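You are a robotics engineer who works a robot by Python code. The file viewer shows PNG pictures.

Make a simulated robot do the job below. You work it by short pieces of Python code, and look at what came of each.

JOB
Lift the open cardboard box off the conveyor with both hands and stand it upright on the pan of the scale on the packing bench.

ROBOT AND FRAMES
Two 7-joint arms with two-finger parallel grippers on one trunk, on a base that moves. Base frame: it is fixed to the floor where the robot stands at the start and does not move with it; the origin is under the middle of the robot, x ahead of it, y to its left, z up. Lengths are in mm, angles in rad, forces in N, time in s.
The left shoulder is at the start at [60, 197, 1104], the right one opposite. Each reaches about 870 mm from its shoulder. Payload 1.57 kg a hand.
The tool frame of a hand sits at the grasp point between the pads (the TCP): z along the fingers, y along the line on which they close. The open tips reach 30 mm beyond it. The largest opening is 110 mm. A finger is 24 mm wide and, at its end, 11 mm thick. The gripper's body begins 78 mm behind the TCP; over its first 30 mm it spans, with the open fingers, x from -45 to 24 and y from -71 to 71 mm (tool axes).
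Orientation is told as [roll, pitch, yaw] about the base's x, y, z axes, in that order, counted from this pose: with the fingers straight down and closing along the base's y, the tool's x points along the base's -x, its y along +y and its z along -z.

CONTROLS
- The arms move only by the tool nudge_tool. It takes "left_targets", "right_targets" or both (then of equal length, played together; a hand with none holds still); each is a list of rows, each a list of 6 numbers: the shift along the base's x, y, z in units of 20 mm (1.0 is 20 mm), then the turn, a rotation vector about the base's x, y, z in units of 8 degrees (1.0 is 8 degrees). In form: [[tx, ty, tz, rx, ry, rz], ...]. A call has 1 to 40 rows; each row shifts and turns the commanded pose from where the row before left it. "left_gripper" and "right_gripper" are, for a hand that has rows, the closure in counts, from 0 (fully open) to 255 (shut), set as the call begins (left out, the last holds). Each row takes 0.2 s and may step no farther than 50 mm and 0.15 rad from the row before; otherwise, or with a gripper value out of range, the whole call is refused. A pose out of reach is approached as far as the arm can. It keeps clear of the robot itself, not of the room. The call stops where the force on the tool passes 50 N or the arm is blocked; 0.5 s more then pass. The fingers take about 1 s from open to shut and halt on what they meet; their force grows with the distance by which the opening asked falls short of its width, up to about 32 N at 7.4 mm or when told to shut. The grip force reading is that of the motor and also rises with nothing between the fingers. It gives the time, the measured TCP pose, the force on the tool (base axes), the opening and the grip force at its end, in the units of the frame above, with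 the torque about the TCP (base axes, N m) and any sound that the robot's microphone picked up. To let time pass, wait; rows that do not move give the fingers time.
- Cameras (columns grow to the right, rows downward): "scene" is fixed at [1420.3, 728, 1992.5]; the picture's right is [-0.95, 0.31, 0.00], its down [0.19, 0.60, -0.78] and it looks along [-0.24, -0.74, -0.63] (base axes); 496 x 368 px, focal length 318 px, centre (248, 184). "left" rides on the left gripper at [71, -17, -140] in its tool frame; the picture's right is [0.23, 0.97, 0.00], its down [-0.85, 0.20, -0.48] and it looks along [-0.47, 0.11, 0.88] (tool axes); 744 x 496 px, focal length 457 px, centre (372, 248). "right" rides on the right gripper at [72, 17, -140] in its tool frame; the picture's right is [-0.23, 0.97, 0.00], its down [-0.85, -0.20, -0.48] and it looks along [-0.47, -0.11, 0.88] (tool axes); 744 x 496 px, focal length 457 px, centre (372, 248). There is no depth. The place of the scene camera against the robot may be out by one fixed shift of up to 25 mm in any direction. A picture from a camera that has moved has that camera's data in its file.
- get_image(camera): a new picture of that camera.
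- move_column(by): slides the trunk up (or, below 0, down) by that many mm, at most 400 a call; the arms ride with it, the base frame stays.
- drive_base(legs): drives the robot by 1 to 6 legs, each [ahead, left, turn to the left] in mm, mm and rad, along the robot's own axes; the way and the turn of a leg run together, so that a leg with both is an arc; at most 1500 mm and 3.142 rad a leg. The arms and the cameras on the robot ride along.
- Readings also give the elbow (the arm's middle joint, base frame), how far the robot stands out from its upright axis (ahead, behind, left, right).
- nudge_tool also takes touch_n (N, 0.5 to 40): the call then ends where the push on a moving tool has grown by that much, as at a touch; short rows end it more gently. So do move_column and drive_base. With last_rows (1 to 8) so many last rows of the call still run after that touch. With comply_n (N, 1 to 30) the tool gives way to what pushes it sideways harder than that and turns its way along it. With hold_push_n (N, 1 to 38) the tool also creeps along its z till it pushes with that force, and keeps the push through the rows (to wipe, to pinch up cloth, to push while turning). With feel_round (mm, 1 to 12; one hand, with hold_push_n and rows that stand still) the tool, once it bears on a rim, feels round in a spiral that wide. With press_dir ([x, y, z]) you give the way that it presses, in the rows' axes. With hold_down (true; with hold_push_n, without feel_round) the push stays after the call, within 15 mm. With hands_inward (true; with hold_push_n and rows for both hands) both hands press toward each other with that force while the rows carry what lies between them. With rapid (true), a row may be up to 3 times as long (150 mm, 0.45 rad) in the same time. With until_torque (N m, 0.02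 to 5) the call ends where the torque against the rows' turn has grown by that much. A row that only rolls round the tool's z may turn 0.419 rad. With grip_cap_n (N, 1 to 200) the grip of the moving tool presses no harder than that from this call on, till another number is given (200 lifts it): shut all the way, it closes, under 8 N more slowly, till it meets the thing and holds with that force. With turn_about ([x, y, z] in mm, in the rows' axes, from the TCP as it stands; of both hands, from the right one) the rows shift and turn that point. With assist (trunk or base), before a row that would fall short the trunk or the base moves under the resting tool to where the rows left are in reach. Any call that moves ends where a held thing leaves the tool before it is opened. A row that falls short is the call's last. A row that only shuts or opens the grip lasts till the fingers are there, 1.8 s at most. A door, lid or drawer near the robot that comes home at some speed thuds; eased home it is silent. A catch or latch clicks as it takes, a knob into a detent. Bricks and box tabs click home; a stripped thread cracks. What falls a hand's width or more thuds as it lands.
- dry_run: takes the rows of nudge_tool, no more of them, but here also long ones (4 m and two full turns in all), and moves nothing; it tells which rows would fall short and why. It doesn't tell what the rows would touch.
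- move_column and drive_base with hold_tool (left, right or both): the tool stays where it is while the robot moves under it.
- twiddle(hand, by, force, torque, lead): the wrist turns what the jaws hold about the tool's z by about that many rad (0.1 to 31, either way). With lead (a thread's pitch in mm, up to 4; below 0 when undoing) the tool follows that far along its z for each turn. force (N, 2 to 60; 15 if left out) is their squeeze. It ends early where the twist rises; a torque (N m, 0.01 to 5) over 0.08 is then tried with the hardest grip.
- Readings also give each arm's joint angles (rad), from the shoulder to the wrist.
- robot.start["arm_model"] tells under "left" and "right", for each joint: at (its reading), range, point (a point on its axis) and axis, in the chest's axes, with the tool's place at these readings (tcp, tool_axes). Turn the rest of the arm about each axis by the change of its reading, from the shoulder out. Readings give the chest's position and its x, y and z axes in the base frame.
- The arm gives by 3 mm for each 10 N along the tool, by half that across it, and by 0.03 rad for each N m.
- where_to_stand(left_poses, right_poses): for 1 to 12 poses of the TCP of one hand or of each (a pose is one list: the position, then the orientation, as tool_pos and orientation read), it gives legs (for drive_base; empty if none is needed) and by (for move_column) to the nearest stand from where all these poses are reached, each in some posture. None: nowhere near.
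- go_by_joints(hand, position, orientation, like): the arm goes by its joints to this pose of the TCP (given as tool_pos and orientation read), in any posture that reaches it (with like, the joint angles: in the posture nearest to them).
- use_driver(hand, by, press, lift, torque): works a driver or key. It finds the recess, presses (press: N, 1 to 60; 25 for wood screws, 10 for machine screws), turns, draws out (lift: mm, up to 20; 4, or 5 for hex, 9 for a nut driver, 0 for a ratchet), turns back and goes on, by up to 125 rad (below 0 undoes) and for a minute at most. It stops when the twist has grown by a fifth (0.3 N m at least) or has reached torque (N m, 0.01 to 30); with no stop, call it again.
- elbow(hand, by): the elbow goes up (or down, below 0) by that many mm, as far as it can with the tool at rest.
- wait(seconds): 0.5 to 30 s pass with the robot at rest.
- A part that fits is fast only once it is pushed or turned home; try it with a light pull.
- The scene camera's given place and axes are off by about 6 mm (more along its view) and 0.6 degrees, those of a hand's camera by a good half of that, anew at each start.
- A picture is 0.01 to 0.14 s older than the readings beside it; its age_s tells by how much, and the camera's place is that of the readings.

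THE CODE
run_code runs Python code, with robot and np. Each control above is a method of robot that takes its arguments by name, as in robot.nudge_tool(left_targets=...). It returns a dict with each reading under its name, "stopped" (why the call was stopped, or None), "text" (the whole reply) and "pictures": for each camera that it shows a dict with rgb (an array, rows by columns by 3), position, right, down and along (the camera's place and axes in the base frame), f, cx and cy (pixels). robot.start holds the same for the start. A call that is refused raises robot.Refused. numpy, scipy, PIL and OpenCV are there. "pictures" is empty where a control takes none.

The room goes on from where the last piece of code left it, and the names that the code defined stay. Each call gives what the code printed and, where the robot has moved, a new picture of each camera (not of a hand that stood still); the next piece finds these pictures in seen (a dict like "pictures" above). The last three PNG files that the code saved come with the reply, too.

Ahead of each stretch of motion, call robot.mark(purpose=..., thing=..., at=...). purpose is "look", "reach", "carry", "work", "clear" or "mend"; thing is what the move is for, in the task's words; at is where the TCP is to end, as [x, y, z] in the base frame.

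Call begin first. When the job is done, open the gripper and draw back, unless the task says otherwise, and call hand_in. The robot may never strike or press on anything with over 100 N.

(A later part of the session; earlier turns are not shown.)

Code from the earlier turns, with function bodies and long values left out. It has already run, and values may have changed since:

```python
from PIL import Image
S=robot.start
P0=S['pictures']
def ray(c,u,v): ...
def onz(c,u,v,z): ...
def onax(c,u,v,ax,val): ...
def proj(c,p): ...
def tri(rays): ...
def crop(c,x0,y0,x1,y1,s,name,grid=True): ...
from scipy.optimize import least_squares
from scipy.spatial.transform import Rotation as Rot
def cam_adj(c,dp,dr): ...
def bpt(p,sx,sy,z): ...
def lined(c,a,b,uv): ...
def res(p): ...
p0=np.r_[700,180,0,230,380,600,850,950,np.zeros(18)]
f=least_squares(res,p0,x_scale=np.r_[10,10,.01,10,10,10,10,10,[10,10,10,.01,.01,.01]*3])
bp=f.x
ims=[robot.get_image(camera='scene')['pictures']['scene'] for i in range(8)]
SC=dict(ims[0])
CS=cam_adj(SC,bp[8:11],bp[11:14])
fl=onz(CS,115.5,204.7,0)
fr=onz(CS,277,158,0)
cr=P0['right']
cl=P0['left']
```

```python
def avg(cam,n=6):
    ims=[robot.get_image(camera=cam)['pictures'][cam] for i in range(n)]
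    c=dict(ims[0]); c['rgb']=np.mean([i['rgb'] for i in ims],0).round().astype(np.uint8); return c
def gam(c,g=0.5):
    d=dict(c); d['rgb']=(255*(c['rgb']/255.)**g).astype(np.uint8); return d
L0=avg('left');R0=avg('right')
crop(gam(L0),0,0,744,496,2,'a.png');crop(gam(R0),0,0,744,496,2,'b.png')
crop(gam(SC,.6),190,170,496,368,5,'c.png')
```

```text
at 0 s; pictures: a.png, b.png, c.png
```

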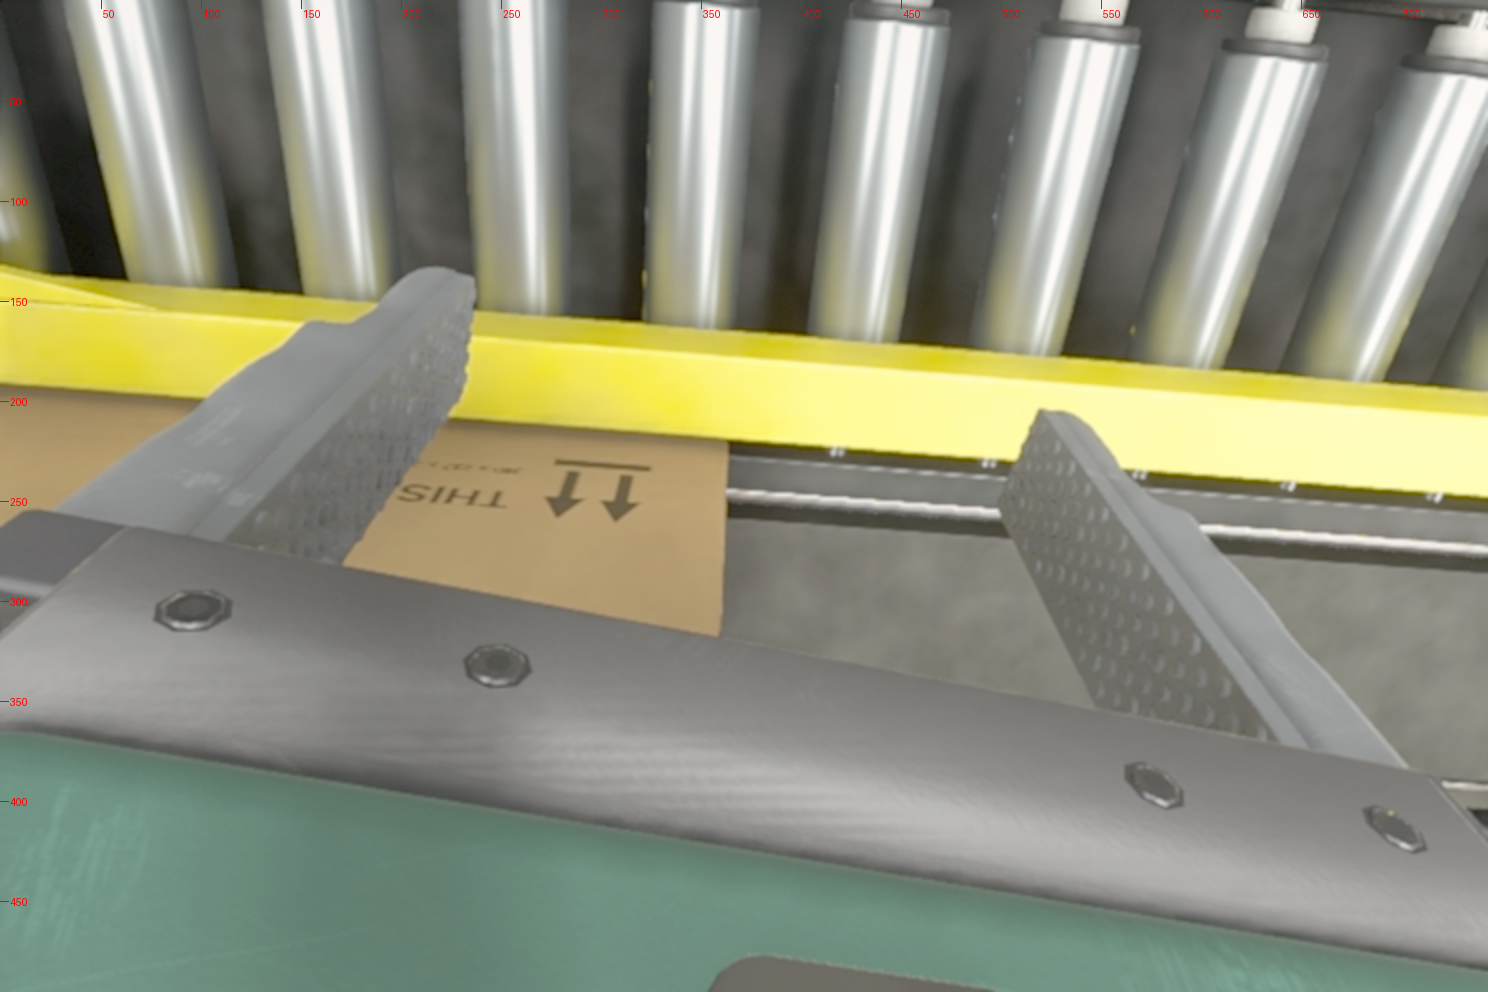

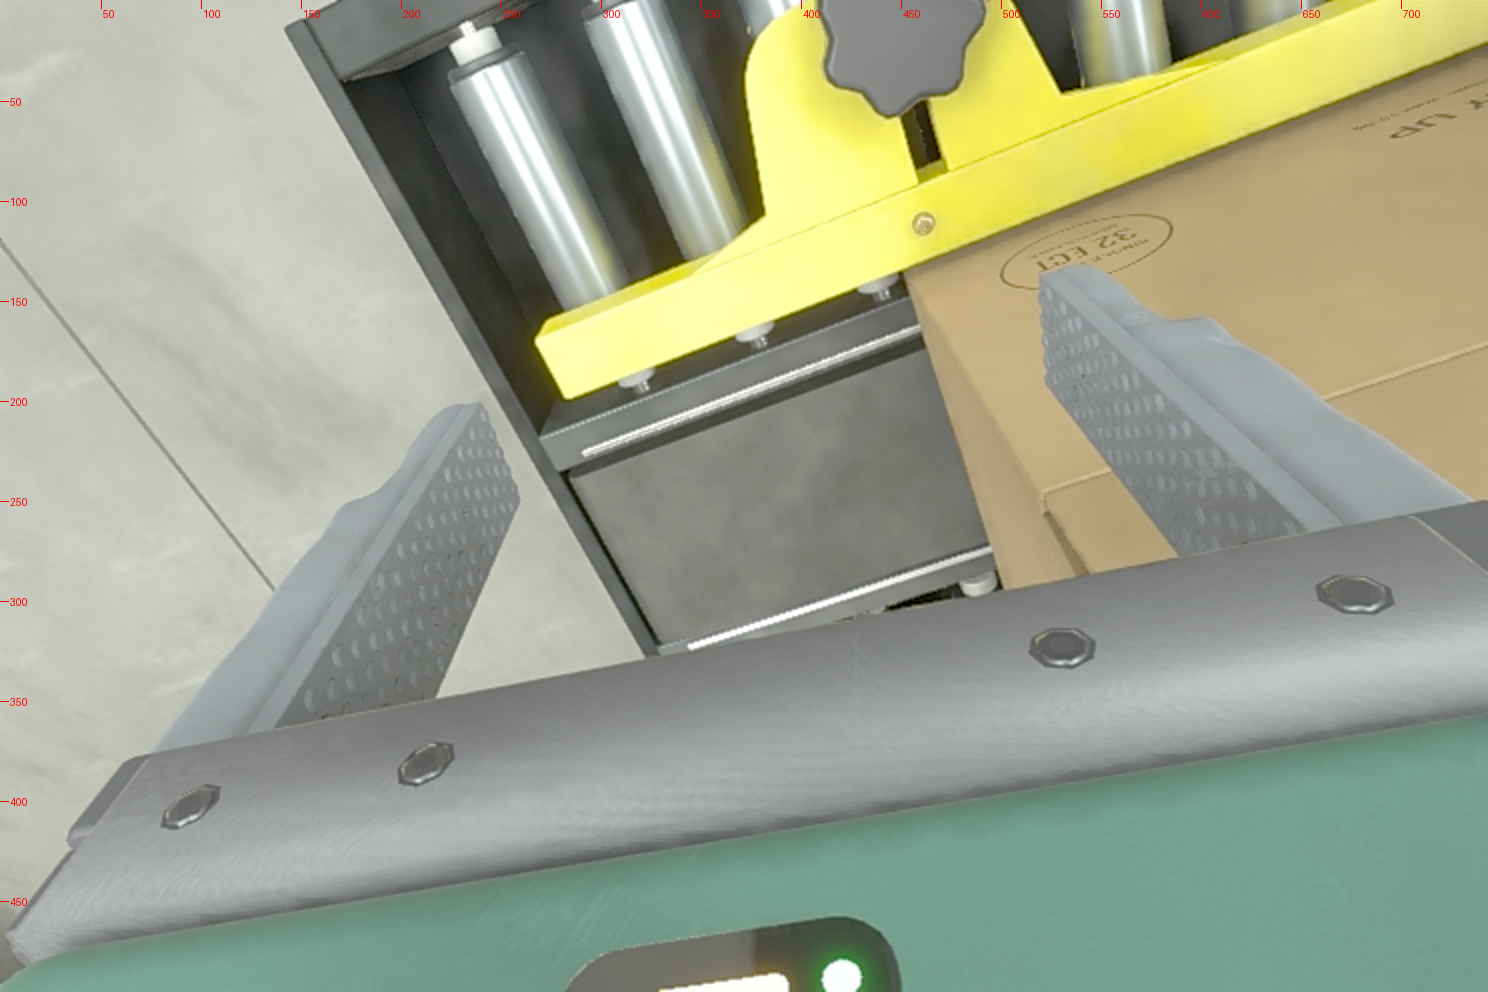

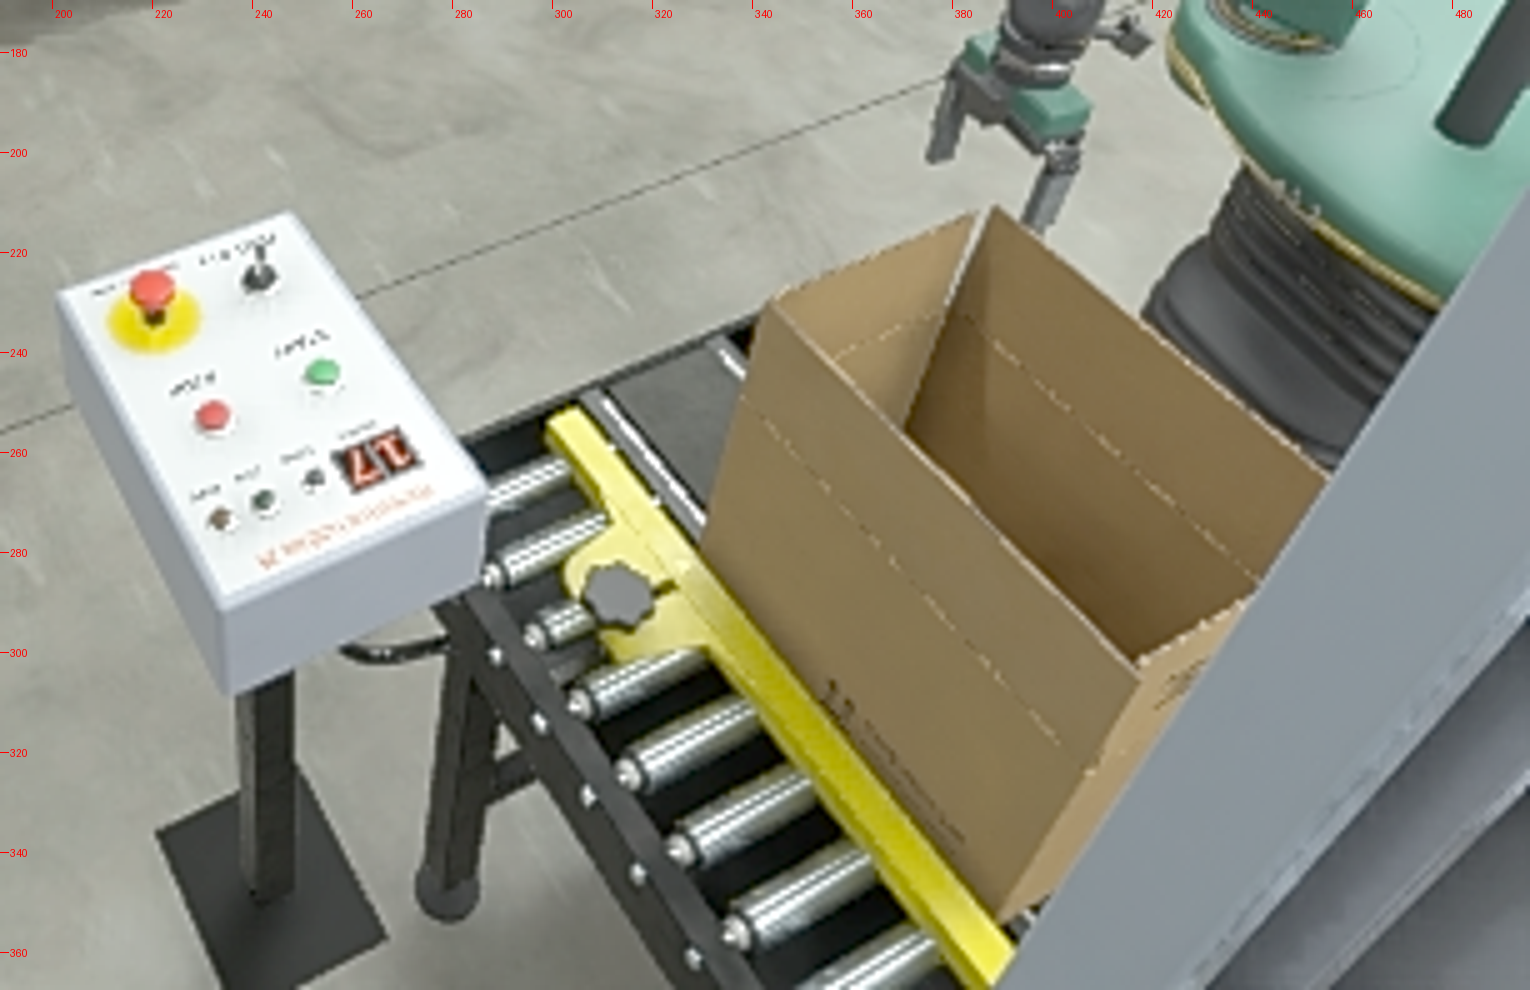

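```python
R_0=np.diag([-1.,1,-1])
def o2R(o): return Rot.from_euler('xyz',o).as_matrix()@R_0
def R2o(R): return Rot.from_matrix(R@R_0.T).as_euler('xyz')
YAW=0.148
F=np.array([np.cos(YAW),np.sin(YAW),0]);U=np.array([-np.sin(YAW),np.cos(YAW),0]);Z=np.array([0,0,1.])
C=np.array([663.,198,0])
def gR(side,al,ph,F=F,U=U):
    al,ph=np.radians([al,ph]); n=-side*U; t=-np.cos(ph)*Z+np.sin(ph)*F
    z=np.cos(al)*n+np.sin(al)*t; x=np.sin(al)*n-np.cos(al)*t
    return np.c_[x,np.cross(z,x),z]
def row(p0,R0,p1,R1):
    return list((np.array(p1)-p0)/20)+list(Rot.from_matrix(R1@R0.T).as_rotvec()/np.radians(8))
def pose(r,h): return np.array(r[h+'_tool_pos'],float),o2R(r[h+'_orientation'])
pl,Rl=pose(S,'left');pr,Rr=pose(S,'right')
for al,ph in[(45,0),(45,30),(45,50),(45,70)]:
    gl=C+U*210+Z*870; gr=C-U*210+Z*870
    d=robot.dry_run(left_targets=[row(pl,Rl,gl,gR(1,al,ph))],right_targets=[row(pr,Rr,gr,gR(-1,al,ph))])
    print(al,ph,d['text'])
print(d.keys())
```

```text
45 0 left hand would fall short: row 1 (row 1: the arm is stretched; short by 59.0 mm and 0.506 rad; no clear posture reaches the last pose from here; it does with the base 71.0 mm ahead and 71.0 to the left; it does with the tool turned by [0.052, -0.367, 0.367] rad about the base axes; with assist the robot looks for a place from which the rows are in reach)
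right hand would fall short: row 1 (row 1: the arm is stretched; short by 80.0 mm and 0.524 rad; no clear posture reaches the last pose from here; it does with the base 100.0 mm ahead and 0.0 to the left; it does with the tool turned by [0.052, -0.367, -0.367] rad about the base axes; with assist the robot looks for a place from which the rows are in reach)
45 30 every row is in reach
45 50 every row is in reach
45 70 every row is in reach
dict_keys(['stopped', 'text', 'every row is in reach', 'pictures'])
at 0 s; pictures: scene
```

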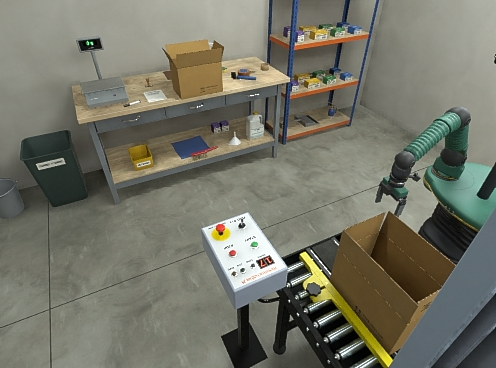

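```python
from scipy.spatial.transform import Slerp, RotationSpline
from scipy.interpolate import CubicSpline
def gridpts(xr,yr,zr,n=4):
    return np.array(np.meshgrid(np.linspace(*xr,n),np.linspace(*yr,n),np.linspace(*zr,n))).reshape(3,-1).T
HP=np.vstack([gridpts((-12,12),(55,68),(-10,30)),gridpts((-12,12),(-68,-55),(-10,30)),gridpts((-14,14),(55,80),(-78,-10)),gridpts((-14,14),(-80,-55),(-78,-10)),gridpts((-45,24),(-75,75),(-108,-78),6),gridpts((-45,40),(-72,72),(-145,-108),6),gridpts((50,100),(-40,40),(-175,-125)),gridpts((-45,45),(-45,45),(-290,-145))])
def boxdist(P):
    q=np.c_[(P-C)@F,(P-C)@U,P[:,2]-876]
    d=np.abs(q)-[118.5,180,188]
    return (np.linalg.norm(np.maximum(d,0),axis=1)+np.minimum(d.max(1),0)).min()
def clear(p,R): return boxdist(p+HP@R.T)
AL,PH=45,50
def gpose(side,gap):
    R=gR(side,AL,PH); c=C+side*U*(180+gap)+Z*852
    return c-R@np.array([12,0,30.]),R
def path(ps,Rs,ts):
    cs=CubicSpline(ts,np.array(ps),bc_type='natural'); rs=RotationSpline(ts,Rot.from_matrix(np.array(Rs)))
    return lambda t:(cs(t),rs(t).as_matrix())
def rows_of(fn,tt,start=None):
    P=[fn(t) for t in tt]
    if start is not None: P[0]=start
    return [row(*P[i],*P[i+1]) for i in range(len(P)-1)]
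def ease(a,b,n,k=0.6):
    s=np.linspace(0,1,n+1); return a+(b-a)*((1-k)*s+k*(3*s**2-2*s**3))
def sl(Ra,Rb,t): return Slerp([0,1],Rot.from_matrix([Ra,Rb]))(t).as_matrix()
gl,GL=gpose(1,15);gr,GR=gpose(-1,15)
W1=(Rot.from_euler('y',-12,degrees=True)*Rot.from_euler('z',48,degrees=True)).as_matrix()@R_0
W2=gR(1,78,42)@Rot.from_euler('z',14,degrees=True).as_matrix()
fL=path([pl,[433,368,918],[495,440,892],gl],[Rl,W1,W2,GL],[0,1,2,3])
fR=path([pr,[545,-88,988],[622,-76,918],gr],[Rr,sl(Rr,GR,.3),sl(Rr,GR,.68),GR],[0,1,2,3])
for t in np.linspace(0,3,16): print(round(t,1),fL(t)[0],round(clear(*fL(t))),fL(t)[0]-243*fL(t)[1][:,2],'|',fR(t)[0],round(clear(*fR(t))))
tt=np.r_[ease(0,1,8),ease(1,2,8)[1:],ease(2,3,8)[1:]]
a,b=rows_of(fL,tt),rows_of(fR,tt)
print(np.linalg.norm(np.array(a)[:,3:],axis=1).max(),np.linalg.norm(np.array(b)[:,3:],axis=1).max())
print(robot.dry_run(left_targets=a,right_targets=b)['text'])
```

```text
0.0 [436.9 343.4 920.4] 37 [ 436.9  343.6 1163.4] | [ 515.9  -62.2 1018.9] 34
0.2 [433.6 344.7 921.1] 43 [ 425.   346.9 1163.9] | [ 519.1  -68.8 1014.9] 33
0.4 [430.9 346.9 921.4] 36 [ 415.   348.3 1163.9] | [ 523.   -75.  1010.3] 27
0.6 [429.4 350.9 921.2] 29 [ 405.7  350.9 1163.1] | [ 528.1  -80.6 1004.7] 20
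0.8 [429.9 357.7 920.2] 23 [ 395.5  356.9 1160.7] | [535.3 -85.  997.4] 19
1.0 [433. 368. 918.] 19 [ 382.5  368.  1155.7] | [545. -88. 988.] 20
1.2 [439.2 382.3 914.5] 11 [ 365.7  384.3 1146.1] | [557.7 -89.2 976.1] 18
1.4 [448.5 399.  909.9] 7 [ 348.3  403.4 1131.2] | [572.8 -88.7 962.3] 21
1.6 [460.9 415.6 904.4] 19 [ 334.5  423.7 1111.7] | [589.1 -86.3 947.5] 24
1.8 [476.4 430.  898.3] 39 [ 327.6  444.6 1089.9] | [605.9 -82.1 932.5] 27
2.0 [495. 440. 892.] 50 [ 330.2  466.5 1068.6] | [622. -76. 918.] 28
2.2 [516.5 443.8 885.6] 53 [ 343.7  489.9 1050.2] | [636.8 -68.2 904.8] 27
2.4 [540.3 442.3 879.3] 49 [ 366.4  513.8 1033.1] | [650.3 -58.8 892.6] 25
2.6 [565.9 436.7 872.9] 39 [ 396.2  536.5 1015.2] | [662.9 -48.4 881.3] 22
2.8 [592.8 428.4 866.5] 27 [430.2 555.7 994.7] | [674.8 -37.2 870.6] 19
3.0 [620.2 418.8 860.2] 15 [464.7 569.3 970.6] | [686.5 -25.7 860.2] 15
1.0141539789520853 0.6667587141218886
every row is in reach
at 0 s; pictures: scene
```

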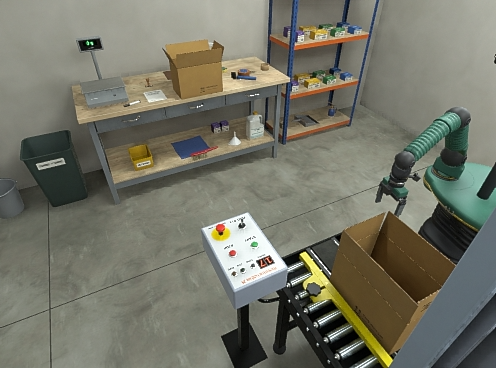

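```python
fL=path([pl,[428,375,918],[487,458,892],gl],[Rl,W1,W2,GL],[0,1,2,3])
fR=path([pr,[540,-100,988],[620,-86,918],gr],[Rr,sl(Rr,GR,.3),sl(Rr,GR,.68),GR],[0,1,2,3])
print([round(clear(*fL(t))) for t in np.linspace(0,3,31)]);print([round(clear(*fR(t))) for t in np.linspace(0,3,31)])
def show(r):
    print('stopped',r['stopped'],'t',r['t'])
    for h in('left','right'): print(h,r[h+'_tool_pos'],r[h+'_orientation'],'F',r[h+'_force'],'T',r[h+'_ft_torque'],'w',r[h+'_grip_width'],'q',r[h+'_joint angles'],'elb',r[h+'_elbow'])
    print(r['robot x, y, heading'],r['trunk travel left (down, up)'],r['stands out'])
tt=ease(0,1,8,.4)
robot.mark(purpose='reach',thing='open cardboard box',at=[float(v) for v in gpose(1,0)[0]])
r=robot.nudge_tool(left_targets=rows_of(fL,tt),right_targets=rows_of(fR,tt))
show(r)
```

```text
[37, 43, 44, 41, 37, 34, 32, 29, 27, 25, 24, 23, 18, 19, 19, 27, 36, 48, 58, 65, 69, 71, 71, 68, 63, 57, 50, 41, 33, 24, 15]
[34, 34, 35, 33, 31, 29, 28, 29, 30, 33, 33, 33, 31, 31, 33, 35, 36, 37, 38, 38, 38, 37, 35, 34, 32, 29, 26, 24, 21, 18, 15]
stopped None t 3.0
left [426.3, 374.4, 920.3] [-0.153, -0.142, 0.85] F [0.3, -0.6, 0.4] T [-0.02, -0.02, -0.03] w 110.1 q [0.428, 0.363, -0.094, 2.124, 0.286, 0.487, 0.084] elb [189.0, 259.3, 1383.6]
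right [539.0, -100.6, 988.1] [0.339, 0.051, -0.275] F [-0.2, -0.2, 0.0] T [-0.02, -0.01, 0.02] w 110.0 q [-0.031, 0.522, -0.003, 1.618, 0.414, 0.984, 0.084] elb [248.7, -194.9, 1355.0]
[0.9, 0.7, -0.001] [-599.0, 391.0] [582.0, 289.0, 432.0, 266.0]
at 3 s; pictures: scene, right, left
```

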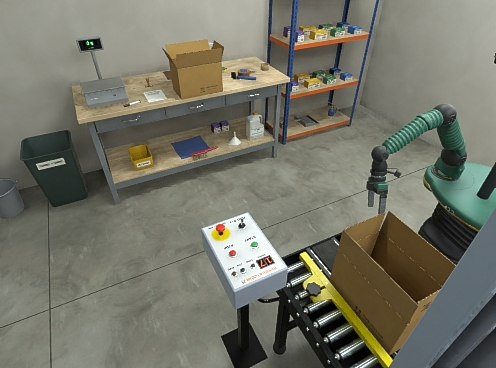

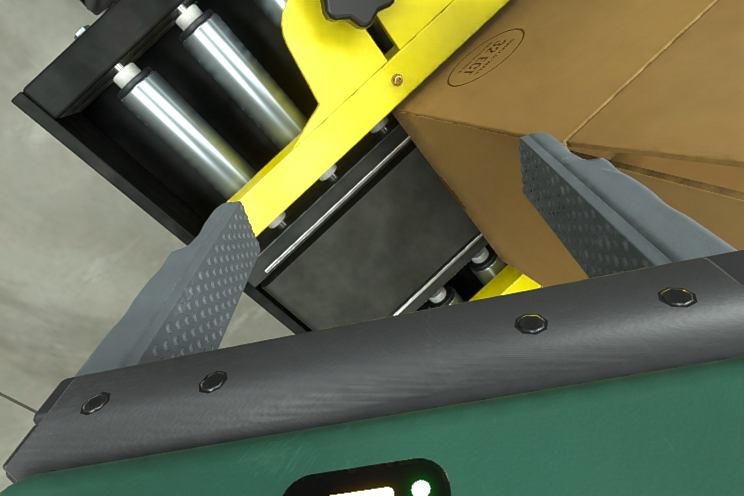

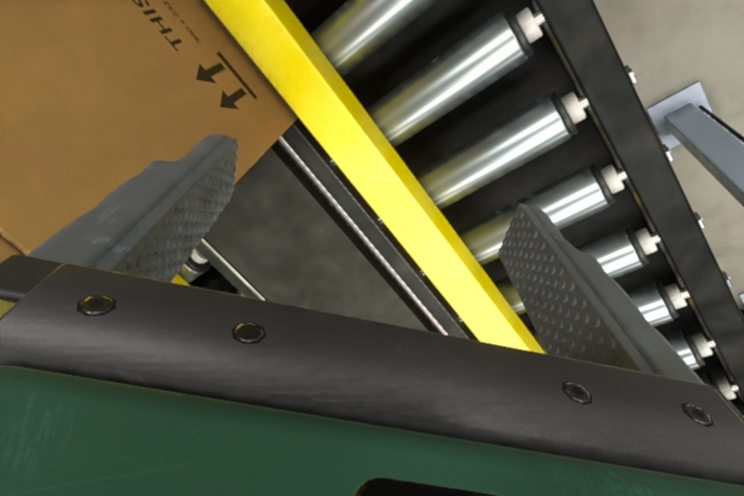

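```python
P1=dict(seen); r1=r
cl=P1['left']
print(cl['position'],'nadir',proj(cl,cl['position']-Z*1000))
for uv in[(645,108),(699,82),(712,112),(668,148),(664,117),(690,103),(680,120)]: print(uv,onz(cl,*uv,0))
for uv in[(592,0),(743,330)]: print('frame',onz(cl,*uv,680))
for z in(0,300,500,680):print(z,onz(cl,743,137,z),onz(cl,743,205,z),onz(cl,743,298,z))
crop(gam(cl,.7),600,50,744,420,4,'a.png')
```

```text
[ 364.   310.  1048.9] nadir [473.5 -68.2]
(645, 108) [171.  769.7   0. ]
(699, 82) [ 70.4 760.7   0. ]
(712, 112) [ 58.6 834.1   0. ]
(668, 148) [148.1 878.7   0. ]
(664, 117) [141.9 805.2   0. ]
(690, 103) [ 92.3 796.8   0. ]
(680, 120) [115.5 825.2   0. ]
frame [310.1 383.7 680. ]
frame [264.3 721.3 680. ]
0 [ 14.1 914.8   0. ] [  33.9 1083.6    0. ] [  67.1 1365.2    0. ]
300 [114.2 741.8 300. ] [128.3 862.3 300. ] [ 152.  1063.4  300. ]
500 [180.9 626.5 500. ] [191.3 714.8 500. ] [208.6 862.2 500. ]
680 [240.9 522.7 680. ] [247.9 582.1 680. ] [259.6 681.1 680. ]
at 3 s; pictures: a.png
```

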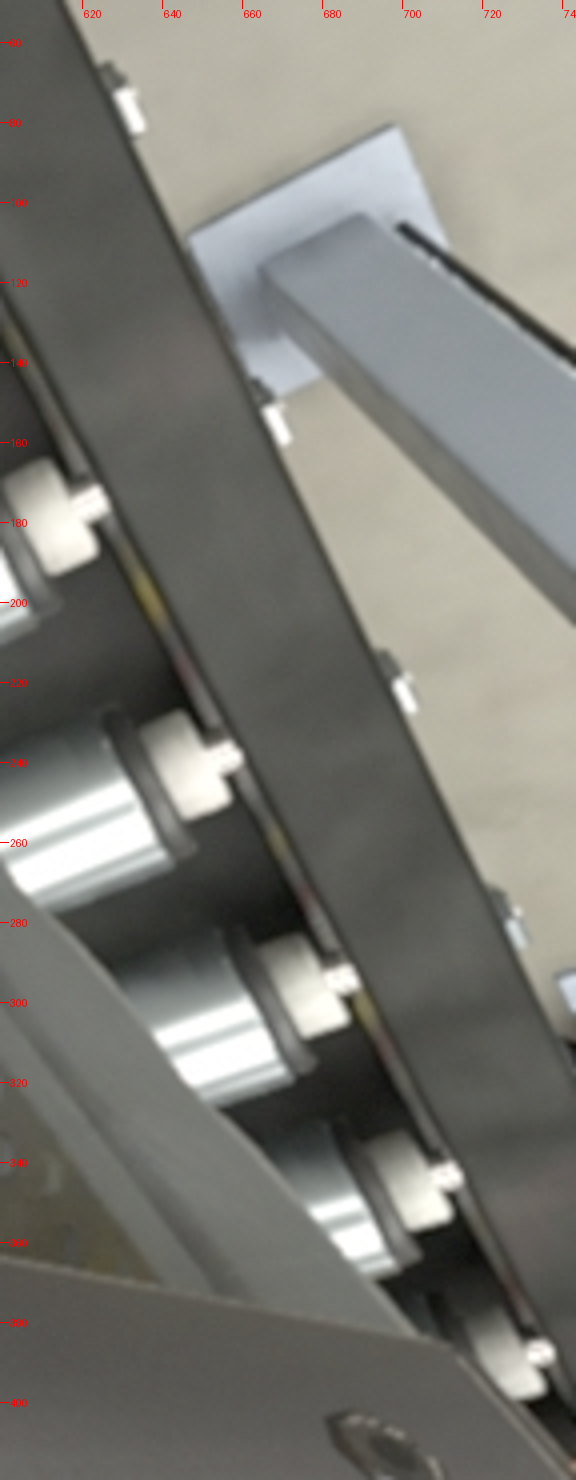

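```python
tt=ease(1,2,8,.4)
r=robot.nudge_tool(left_targets=rows_of(fL,tt),right_targets=rows_of(fR,tt))
show(r)
```

```text
stopped None t 5.2
left [487.4, 458.7, 894.8] [-0.753, -0.012, 1.401] F [-0.4, 0.1, -0.2] T [0.01, -0.01, 0.0] w 110.1 q [1.36, 0.749, 0.632, 2.028, 1.208, 0.264, -0.702] elb [129.9, 420.3, 1312.1]
right [619.6, -84.3, 918.8] [0.735, 0.238, -0.58] F [0.6, -0.1, -0.3] T [-0.03, -0.01, -0.04] w 110.0 q [0.216, 0.855, 0.178, 1.484, 0.88, 0.841, -0.058] elb [314.1, -246.6, 1281.4]
[0.9, 0.7, -0.001] [-599.0, 391.0] [670.0, 290.0, 538.0, 308.0]
at 5 s; pictures: scene, right, left
```

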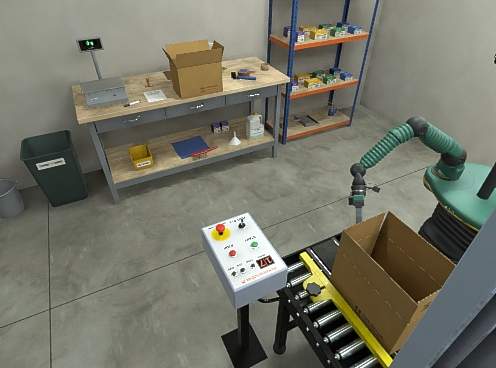

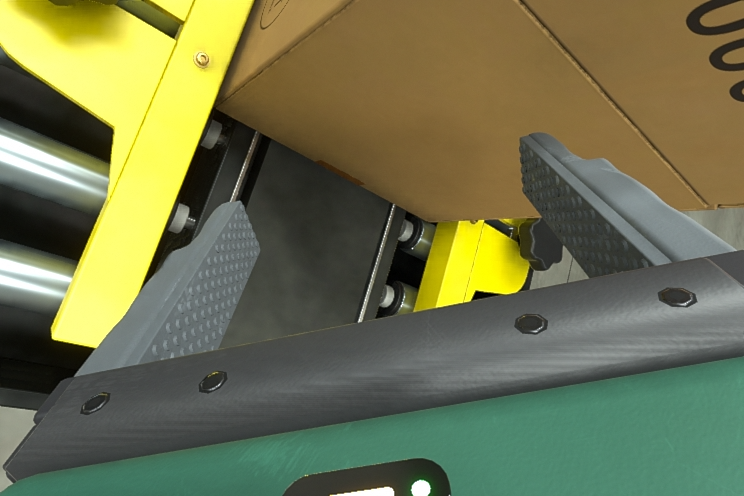

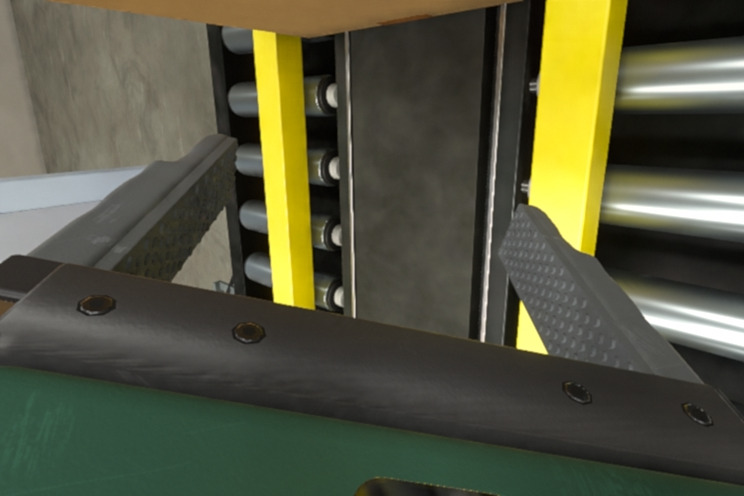

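```python
P2=dict(seen); r2=r
def cam_adj_local(c,dp,dr):
    M=np.c_[c['right'],c['down'],c['along']]
    return cam_adj(c,M@dp,M@dr)
def res2(p):
    z0,z1,z2=p[5:8]
    cs=cam_adj(P0['scene'],p[8:11],p[11:14])
    cr=[cam_adj_local(P['right'],p[14:17],p[17:20]) for P in(P0,P1,P2)]; cl=[cam_adj_local(P['left'],p[20:23],p[23:26]) for P in(P0,P1,P2)]
    B=lambda sx,sy,z:bpt(p,sx,sy,z)
    r=[];h=np.array([.5,.5])
    for pt,uv in [(B(1,-1,z2),(344,229.5)),(B(-1,-1,z2),(387,210.5)),(B(1,1,z2),(417.5,305)),(B(1,-1,z1),(337.7,249)),(B(-1,-1,z1),(378.5,230)),(B(1,1,z1),(407.7,323.5))]:
        r+=list((proj(cs,pt)-uv-h)/1.0)
    for a,b,uv in [(B(1,-1,z0),B(1,-1,z1),(329.5,279)),(B(1,1,z0),B(1,1,z1),(388.5,354)),(B(-1,-1,z2),B(-1,1,z2),(455.5,265)),(B(-1,-1,z1),B(-1,1,z1),(441,285.5)),(B(1,1,z0),B(-1,1,z0),(398.5,349))]:
        r.append(lined(cs,a,b,uv+h))
    for c,pt,uv in[(cr[0],B(-1,-1,z1),(520.5,246)),(cr[1],B(-1,-1,z1),(566,141)),(cr[2],B(-1,-1,z0),(216,107)),(cr[2],B(1,-1,z0),(432,222)),(cr[2],B(1,-1,z1),(712,208)),(cl[2],B(1,1,z0),(310,38))]:
        r+=list((proj(c,pt)-uv-h)/2)
    for c,a,b,uv in [(cr[0],B(-1,-1,z0),B(-1,-1,z1),(470,165)),(cr[0],B(-1,-1,z0),B(1,-1,z0),(453,140)),(cr[0],B(-1,-1,z0),B(1,-1,z0),(502,294)),(cr[0],B(-1,-1,z1),B(-1,1,z1),(661,199)),(cr[0],B(-1,-1,z1),B(-1,1,z1),(743,171.5)),(cr[2],B(-1,-1,z1),B(1,-1,z1),(519,0)),(cr[2],B(-1,-1,z0),B(-1,-1,z1),(350,3)),
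        (cl[0],B(-1,1,z0),B(-1,1,z1),(363.5,220)),(cl[0],B(-1,1,z0),B(-1,1,z1),(359.5,318)),(cl[1],B(-1,1,z0),B(-1,1,z1),(297,121)),(cl[1],B(-1,1,z0),B(-1,1,z1),(238,180)),(cl[2],B(-1,1,z0),B(1,1,z0),(522,1)),(cl[2],B(1,1,z0),B(1,1,z1),(70,1))]:
        r.append(lined(c,a,b,uv+h)/2)
    r+=list((proj(cs,np.array(S['right_tool_pos'])+[0,-60,-30])-(377.5,201.5)-h)/1.5)
    r+=list(p[8:11]/14)+list(p[11:14]/0.007)+list(p[14:17]/3)+list(p[17:20]/0.005)+list(p[20:23]/3)+list(p[23:26]/0.005)
    return np.array(r)
f=least_squares(res2,bp,x_scale=np.r_[10,10,.01,10,10,10,10,10,[10,10,10,.01,.01,.01]*3])
np.set_printoptions(precision=3,suppress=True)
print(f.x);print(f.fun);print(np.sqrt(np.diag(np.linalg.inv(f.jac.T@f.jac)))[:8])
bp=f.x
```

```text
[ 666.27   195.352    0.151  230.264  356.502  703.743  944.447 1064.33
    0.504    1.967   -9.419   -0.003   -0.004   -0.004   -3.123    4.371
   -1.541   -0.001    0.       0.004   -2.829    1.686    0.534    0.
   -0.001   -0.005]
[-0.753 -0.414  0.109 -0.12   1.299 -0.23   0.174  0.039  1.168  0.202
 -0.876  0.5   -0.296  0.304 -1.158  0.202  0.66   0.611 -0.075 -2.445
  2.011 -0.102 -0.045 -0.596  0.141 -0.15   0.209 -0.056 -0.402  1.072
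  0.834  0.853 -0.168 -0.228  1.019  0.566  0.115 -0.192 -0.626  0.438
 -0.422  0.952 -0.168 -0.009  0.036  0.14  -0.673 -0.426 -0.541 -0.591
 -1.041  1.457 -0.514 -0.208  0.098  0.823 -0.943  0.562  0.178  0.019
 -0.175 -1.031]
[2.956 1.291 0.005 2.555 2.045 3.259 1.822 4.05 ]
at 5 s; pictures: none, as the robot has not moved
```

```python
np.set_printoptions(precision=1,suppress=True)
C=np.array([666.,195.5,0])
gl,GL=gpose(1,8);gr,GR=gpose(-1,8)
def corr(fn,cur,goal):
    p2,R2=fn(2);p3,R3=fn(3)
    d0=cur[0]-p2; d1=goal[0]-p3; w0=Rot.from_matrix(cur[1]@R2.T).as_rotvec()
    def g(t):
        s=t-2;p,R=fn(t)
        return p+(1-s)*d0+s*d1, Rot.from_rotvec((1-s)*w0).as_matrix()@R
    return g
gL=corr(fL,pose(r,'left'),(gl,GL));gRr=corr(fR,pose(r,'right'),(gr,GR))
tt=ease(2,3,9,.7)
print([round(clear(*gL(t))) for t in tt],[round(clear(*gRr(t))) for t in tt])
robot.mark(purpose='reach',thing='open cardboard box',at=[float(v) for v in gpose(1,0)[0]])
r=robot.nudge_tool(left_targets=rows_of(gL,tt),right_targets=rows_of(gRr,tt))
show(r);print(gl,gr)
```

```text
[73, 74, 73, 69, 61, 49, 36, 23, 14, 8] [33, 33, 31, 29, 25, 21, 17, 13, 10, 8]
stopped None t 7.7
left [623.4, 409.1, 857.9] [-1.039, 0.473, 1.069] F [0.2, -0.1, -0.2] T [-0.02, 0.0, 0.0] w 110.1 q [0.962, 1.278, 0.422, 1.166, 0.887, 0.979, -0.098] elb [244.7, 442.9, 1162.0]
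right [685.7, -24.1, 860.3] [1.033, 0.468, -0.77] F [-0.5, -0.6, -0.3] T [-0.01, -0.01, 0.02] w 110.0 q [0.297, 1.22, 0.431, 1.311, 1.258, 0.663, -0.23] elb [353.3, -274.6, 1181.6]
[0.9, 0.7, -0.001] [-599.0, 391.0] [748.0, 289.0, 615.0, 337.0]
[624.3 409.4 860.2] [688.5 -21.3 860.2]
at 8 s; pictures: scene, right, left
```

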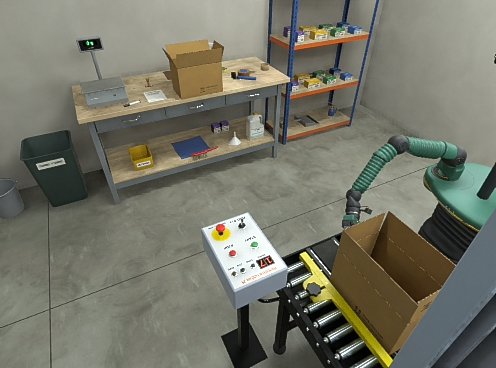

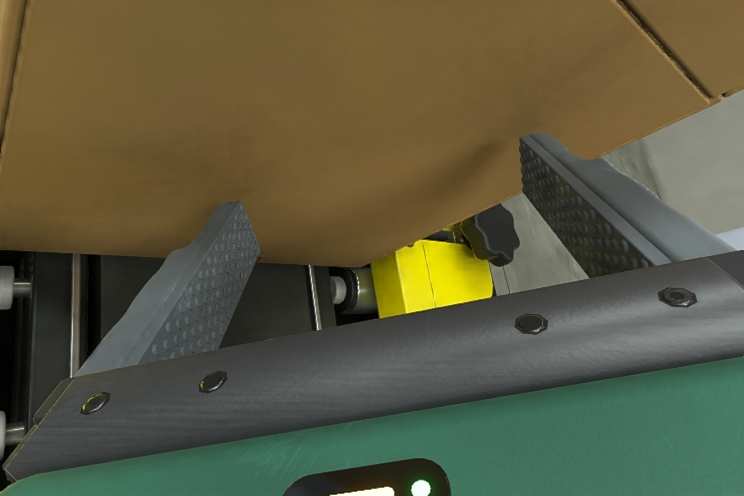

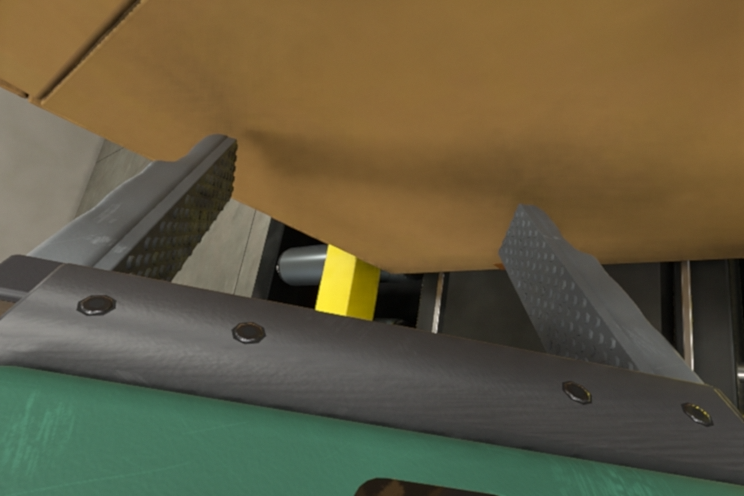

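```python
P3=dict(seen); r3=r
for h,s in(('left',1),('right',-1)):
    print(h,[proj(P3[h],bpt(bp,1,s,z)) for z in bp[5:7]])
def mid_from_right(r): return [float(v) for v in (np.array(r['left_tool_pos'])-np.array(r['right_tool_pos']))/2]
robot.mark(purpose='reach',thing='open cardboard box',at=[float(v) for v in gpose(1,0)[0]])
z6=[[0.]*6]*6
r=robot.nudge_tool(left_targets=z6,right_targets=z6,hold_push_n=22,hands_inward=True,turn_about=mid_from_right(r))
print(r['text'])
```

```text
left [array([388.6, 273. ]), array([ 35.1, 109.1])]
right [array([359.6, 268.8]), array([709.9, 107.1])]
t: 9.1
left_tool_pos: [621.6, 397.5, 859.8]
left_orientation: [-1.028, 0.459, 1.09]
left_force: [-4.1, 20.5, 0.7]
left_mean force: [-2.01, 10.77, -0.02]
left_ft_torque: [0.22, 0.01, 0.2]
left_grip_width: 110.1
left_grasp_force: 0.0
left_joint angles: [0.97, 1.241, 0.442, 1.253, 0.911, 0.908, -0.136]
left_elbow: [243.5, 444.2, 1174.2]
right_tool_pos: [685.5, -13.1, 859.4]
right_orientation: [1.024, 0.455, -0.792]
right_force: [2.7, -19.7, 0.0]
right_mean force: [1.32, -10.23, 0.15]
right_ft_torque: [-0.16, -0.02, -0.2]
right_grip_width: 110.0
right_grasp_force: 0.0
right_joint angles: [0.291, 1.21, 0.456, 1.342, 1.29, 0.607, -0.264]
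right_elbow: [355.0, -264.1, 1182.2]
left joints allow a turn about the tool's z of: [3.84, -3.142]
right joints allow a turn about the tool's z of: [3.142, -4.189]
trunk travel left (down, up): [-599.0, 391.0]
robot x, y, heading: [0.9, 0.7, -0.001]
stands out: [748.0, 289.0, 600.0, 336.0]
chest position: [1.3, 1.2, 1103.6]
chest axes: [[1.0, 0.0, -0.0028], [0.0, 1.0, -0.0014], [0.0028, 0.0014, 1.0]]
at 9 s; pictures: scene, right, left
```

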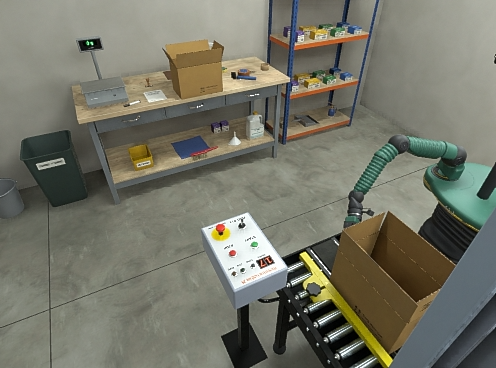

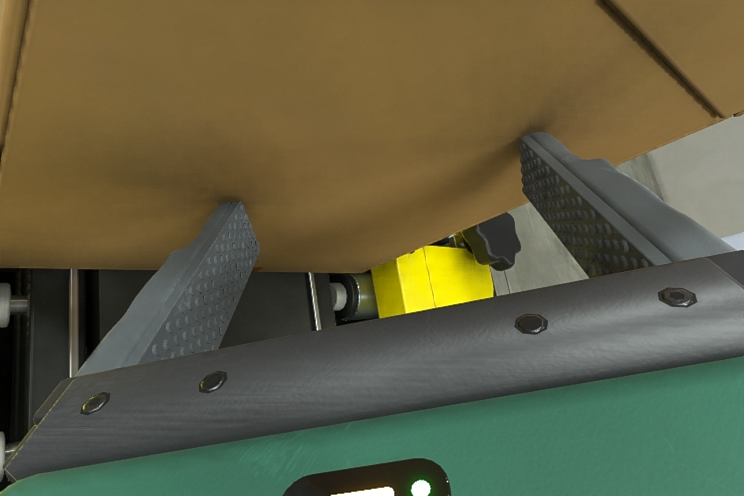

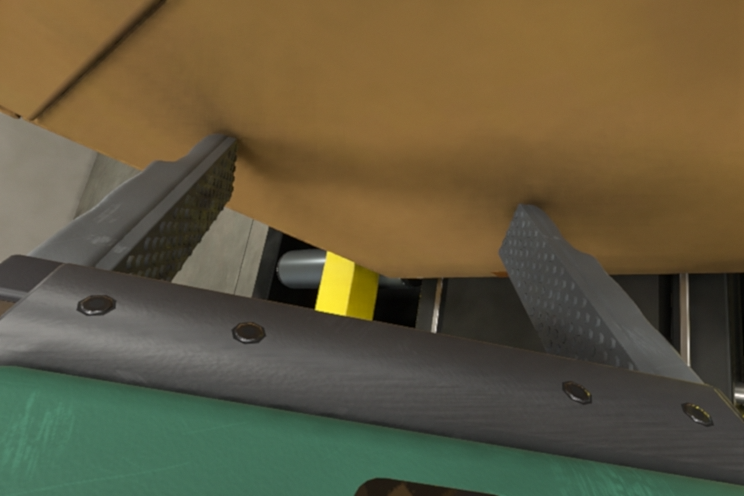

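```python
P4=dict(seen); r4=r
PAN=np.array([1772.,-2025,990])
robot.mark(purpose='carry',thing='open cardboard box',at=[1977.,-1995.,1150.])
rows=[[0,0,d/20,0,0,0] for d in(2,4,6,7,6,3)]
r=robot.nudge_tool(left_targets=rows,right_targets=rows,hold_push_n=22,hands_inward=True,turn_about=mid_from_right(r))
show(r)
```

```text
stopped None t 10.8
left [623.8, 397.5, 886.7] [-1.028, 0.462, 1.092] F [-4.0, 21.7, -0.6] T [0.22, 0.03, 0.23] w 110.1 q [0.974, 1.175, 0.447, 1.285, 0.911, 0.92, -0.096] elb [239.8, 438.5, 1193.7]
right [686.7, -12.7, 885.7] [1.022, 0.458, -0.791] F [4.2, -21.6, -1.3] T [-0.17, -0.03, -0.26] w 110.0 q [0.288, 1.143, 0.45, 1.367, 1.271, 0.616, -0.202] elb [346.9, -266.5, 1204.4]
[0.9, 0.7, -0.001] [-599.0, 391.0] [749.0, 289.0, 600.0, 332.0]
at 11 s; pictures: scene, right, left
```

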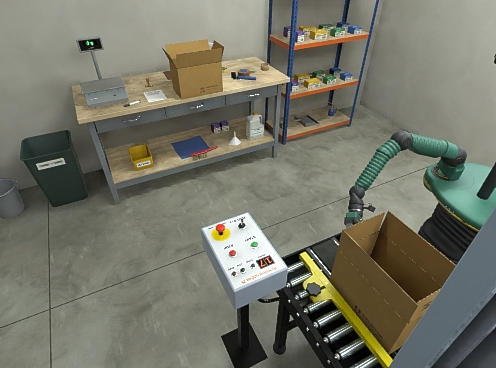

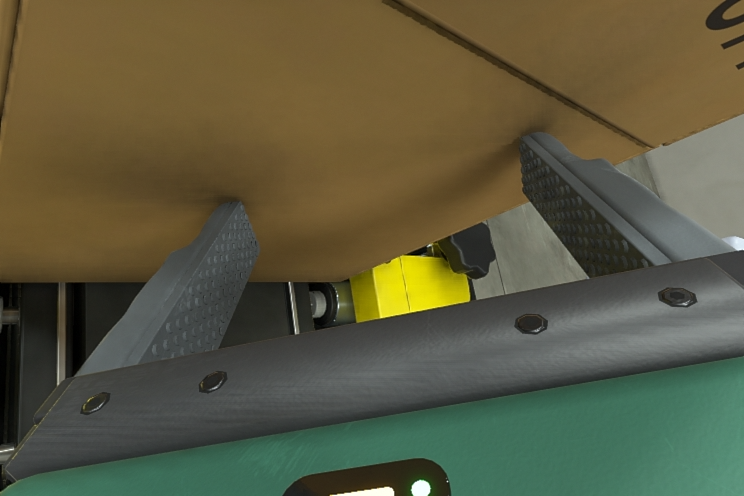

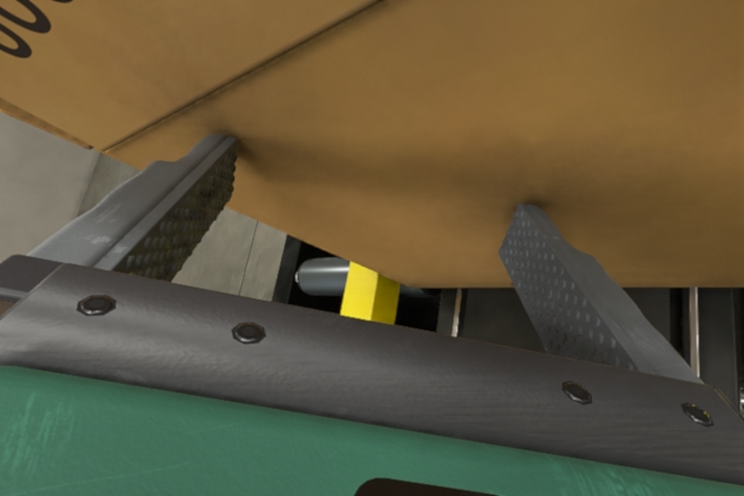

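```python
P5=dict(seen); r5=r
print(r['text'])
for P in(P4,P5):
  for h,s in(('left',1),('right',-1)):
    print(h,[proj(P[h],bpt(bp,1,s,z)) for z in bp[5:7]])
a=np.hstack([P['scene']['rgb'][195:368,310:470] for P in(P0,P4,P5)])
Image.fromarray(a).resize((a.shape[1]*4,a.shape[0]*4),Image.BICUBIC).save('a.png')
crop(P5['right'],440,60,744,280,4,'b.png')
```

```text
t: 10.8
left_tool_pos: [623.8, 397.5, 886.7]
left_orientation: [-1.028, 0.462, 1.092]
left_force: [-4.0, 21.7, -0.6]
left_ft_torque: [0.22, 0.03, 0.23]
left_grip_width: 110.1
left_grasp_force: 0.0
left_joint angles: [0.974, 1.175, 0.447, 1.285, 0.911, 0.92, -0.096]
left_elbow: [239.8, 438.5, 1193.7]
right_tool_pos: [686.7, -12.7, 885.7]
right_orientation: [1.022, 0.458, -0.791]
right_force: [4.2, -21.6, -1.3]
right_ft_torque: [-0.17, -0.03, -0.26]
right_grip_width: 110.0
right_grasp_force: 0.0
right_joint angles: [0.288, 1.143, 0.45, 1.367, 1.271, 0.616, -0.202]
right_elbow: [346.9, -266.5, 1204.4]
left joints allow a turn about the tool's z of: [3.84, -3.142]
right joints allow a turn about the tool's z of: [3.142, -4.363]
trunk travel left (down, up): [-599.0, 391.0]
robot x, y, heading: [0.9, 0.7, -0.001]
stands out: [749.0, 289.0, 600.0, 332.0]
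chest position: [1.6, 1.3, 1103.6]
chest axes: [[1.0, 0.0, -0.0031], [0.0, 1.0, -0.0015], [0.0031, 0.0015, 1.0]]
left [array([385.8, 281.5]), array([ 25.8, 133. ])]
right [array([360.5, 277.4]), array([723.2, 126.5])]
left [array([405.9, 290.1]), array([ 94.5, 160.2])]
right [array([337.2, 285.9]), array([648.7, 155.4])]
at 11 s; pictures: a.png, b.png
```

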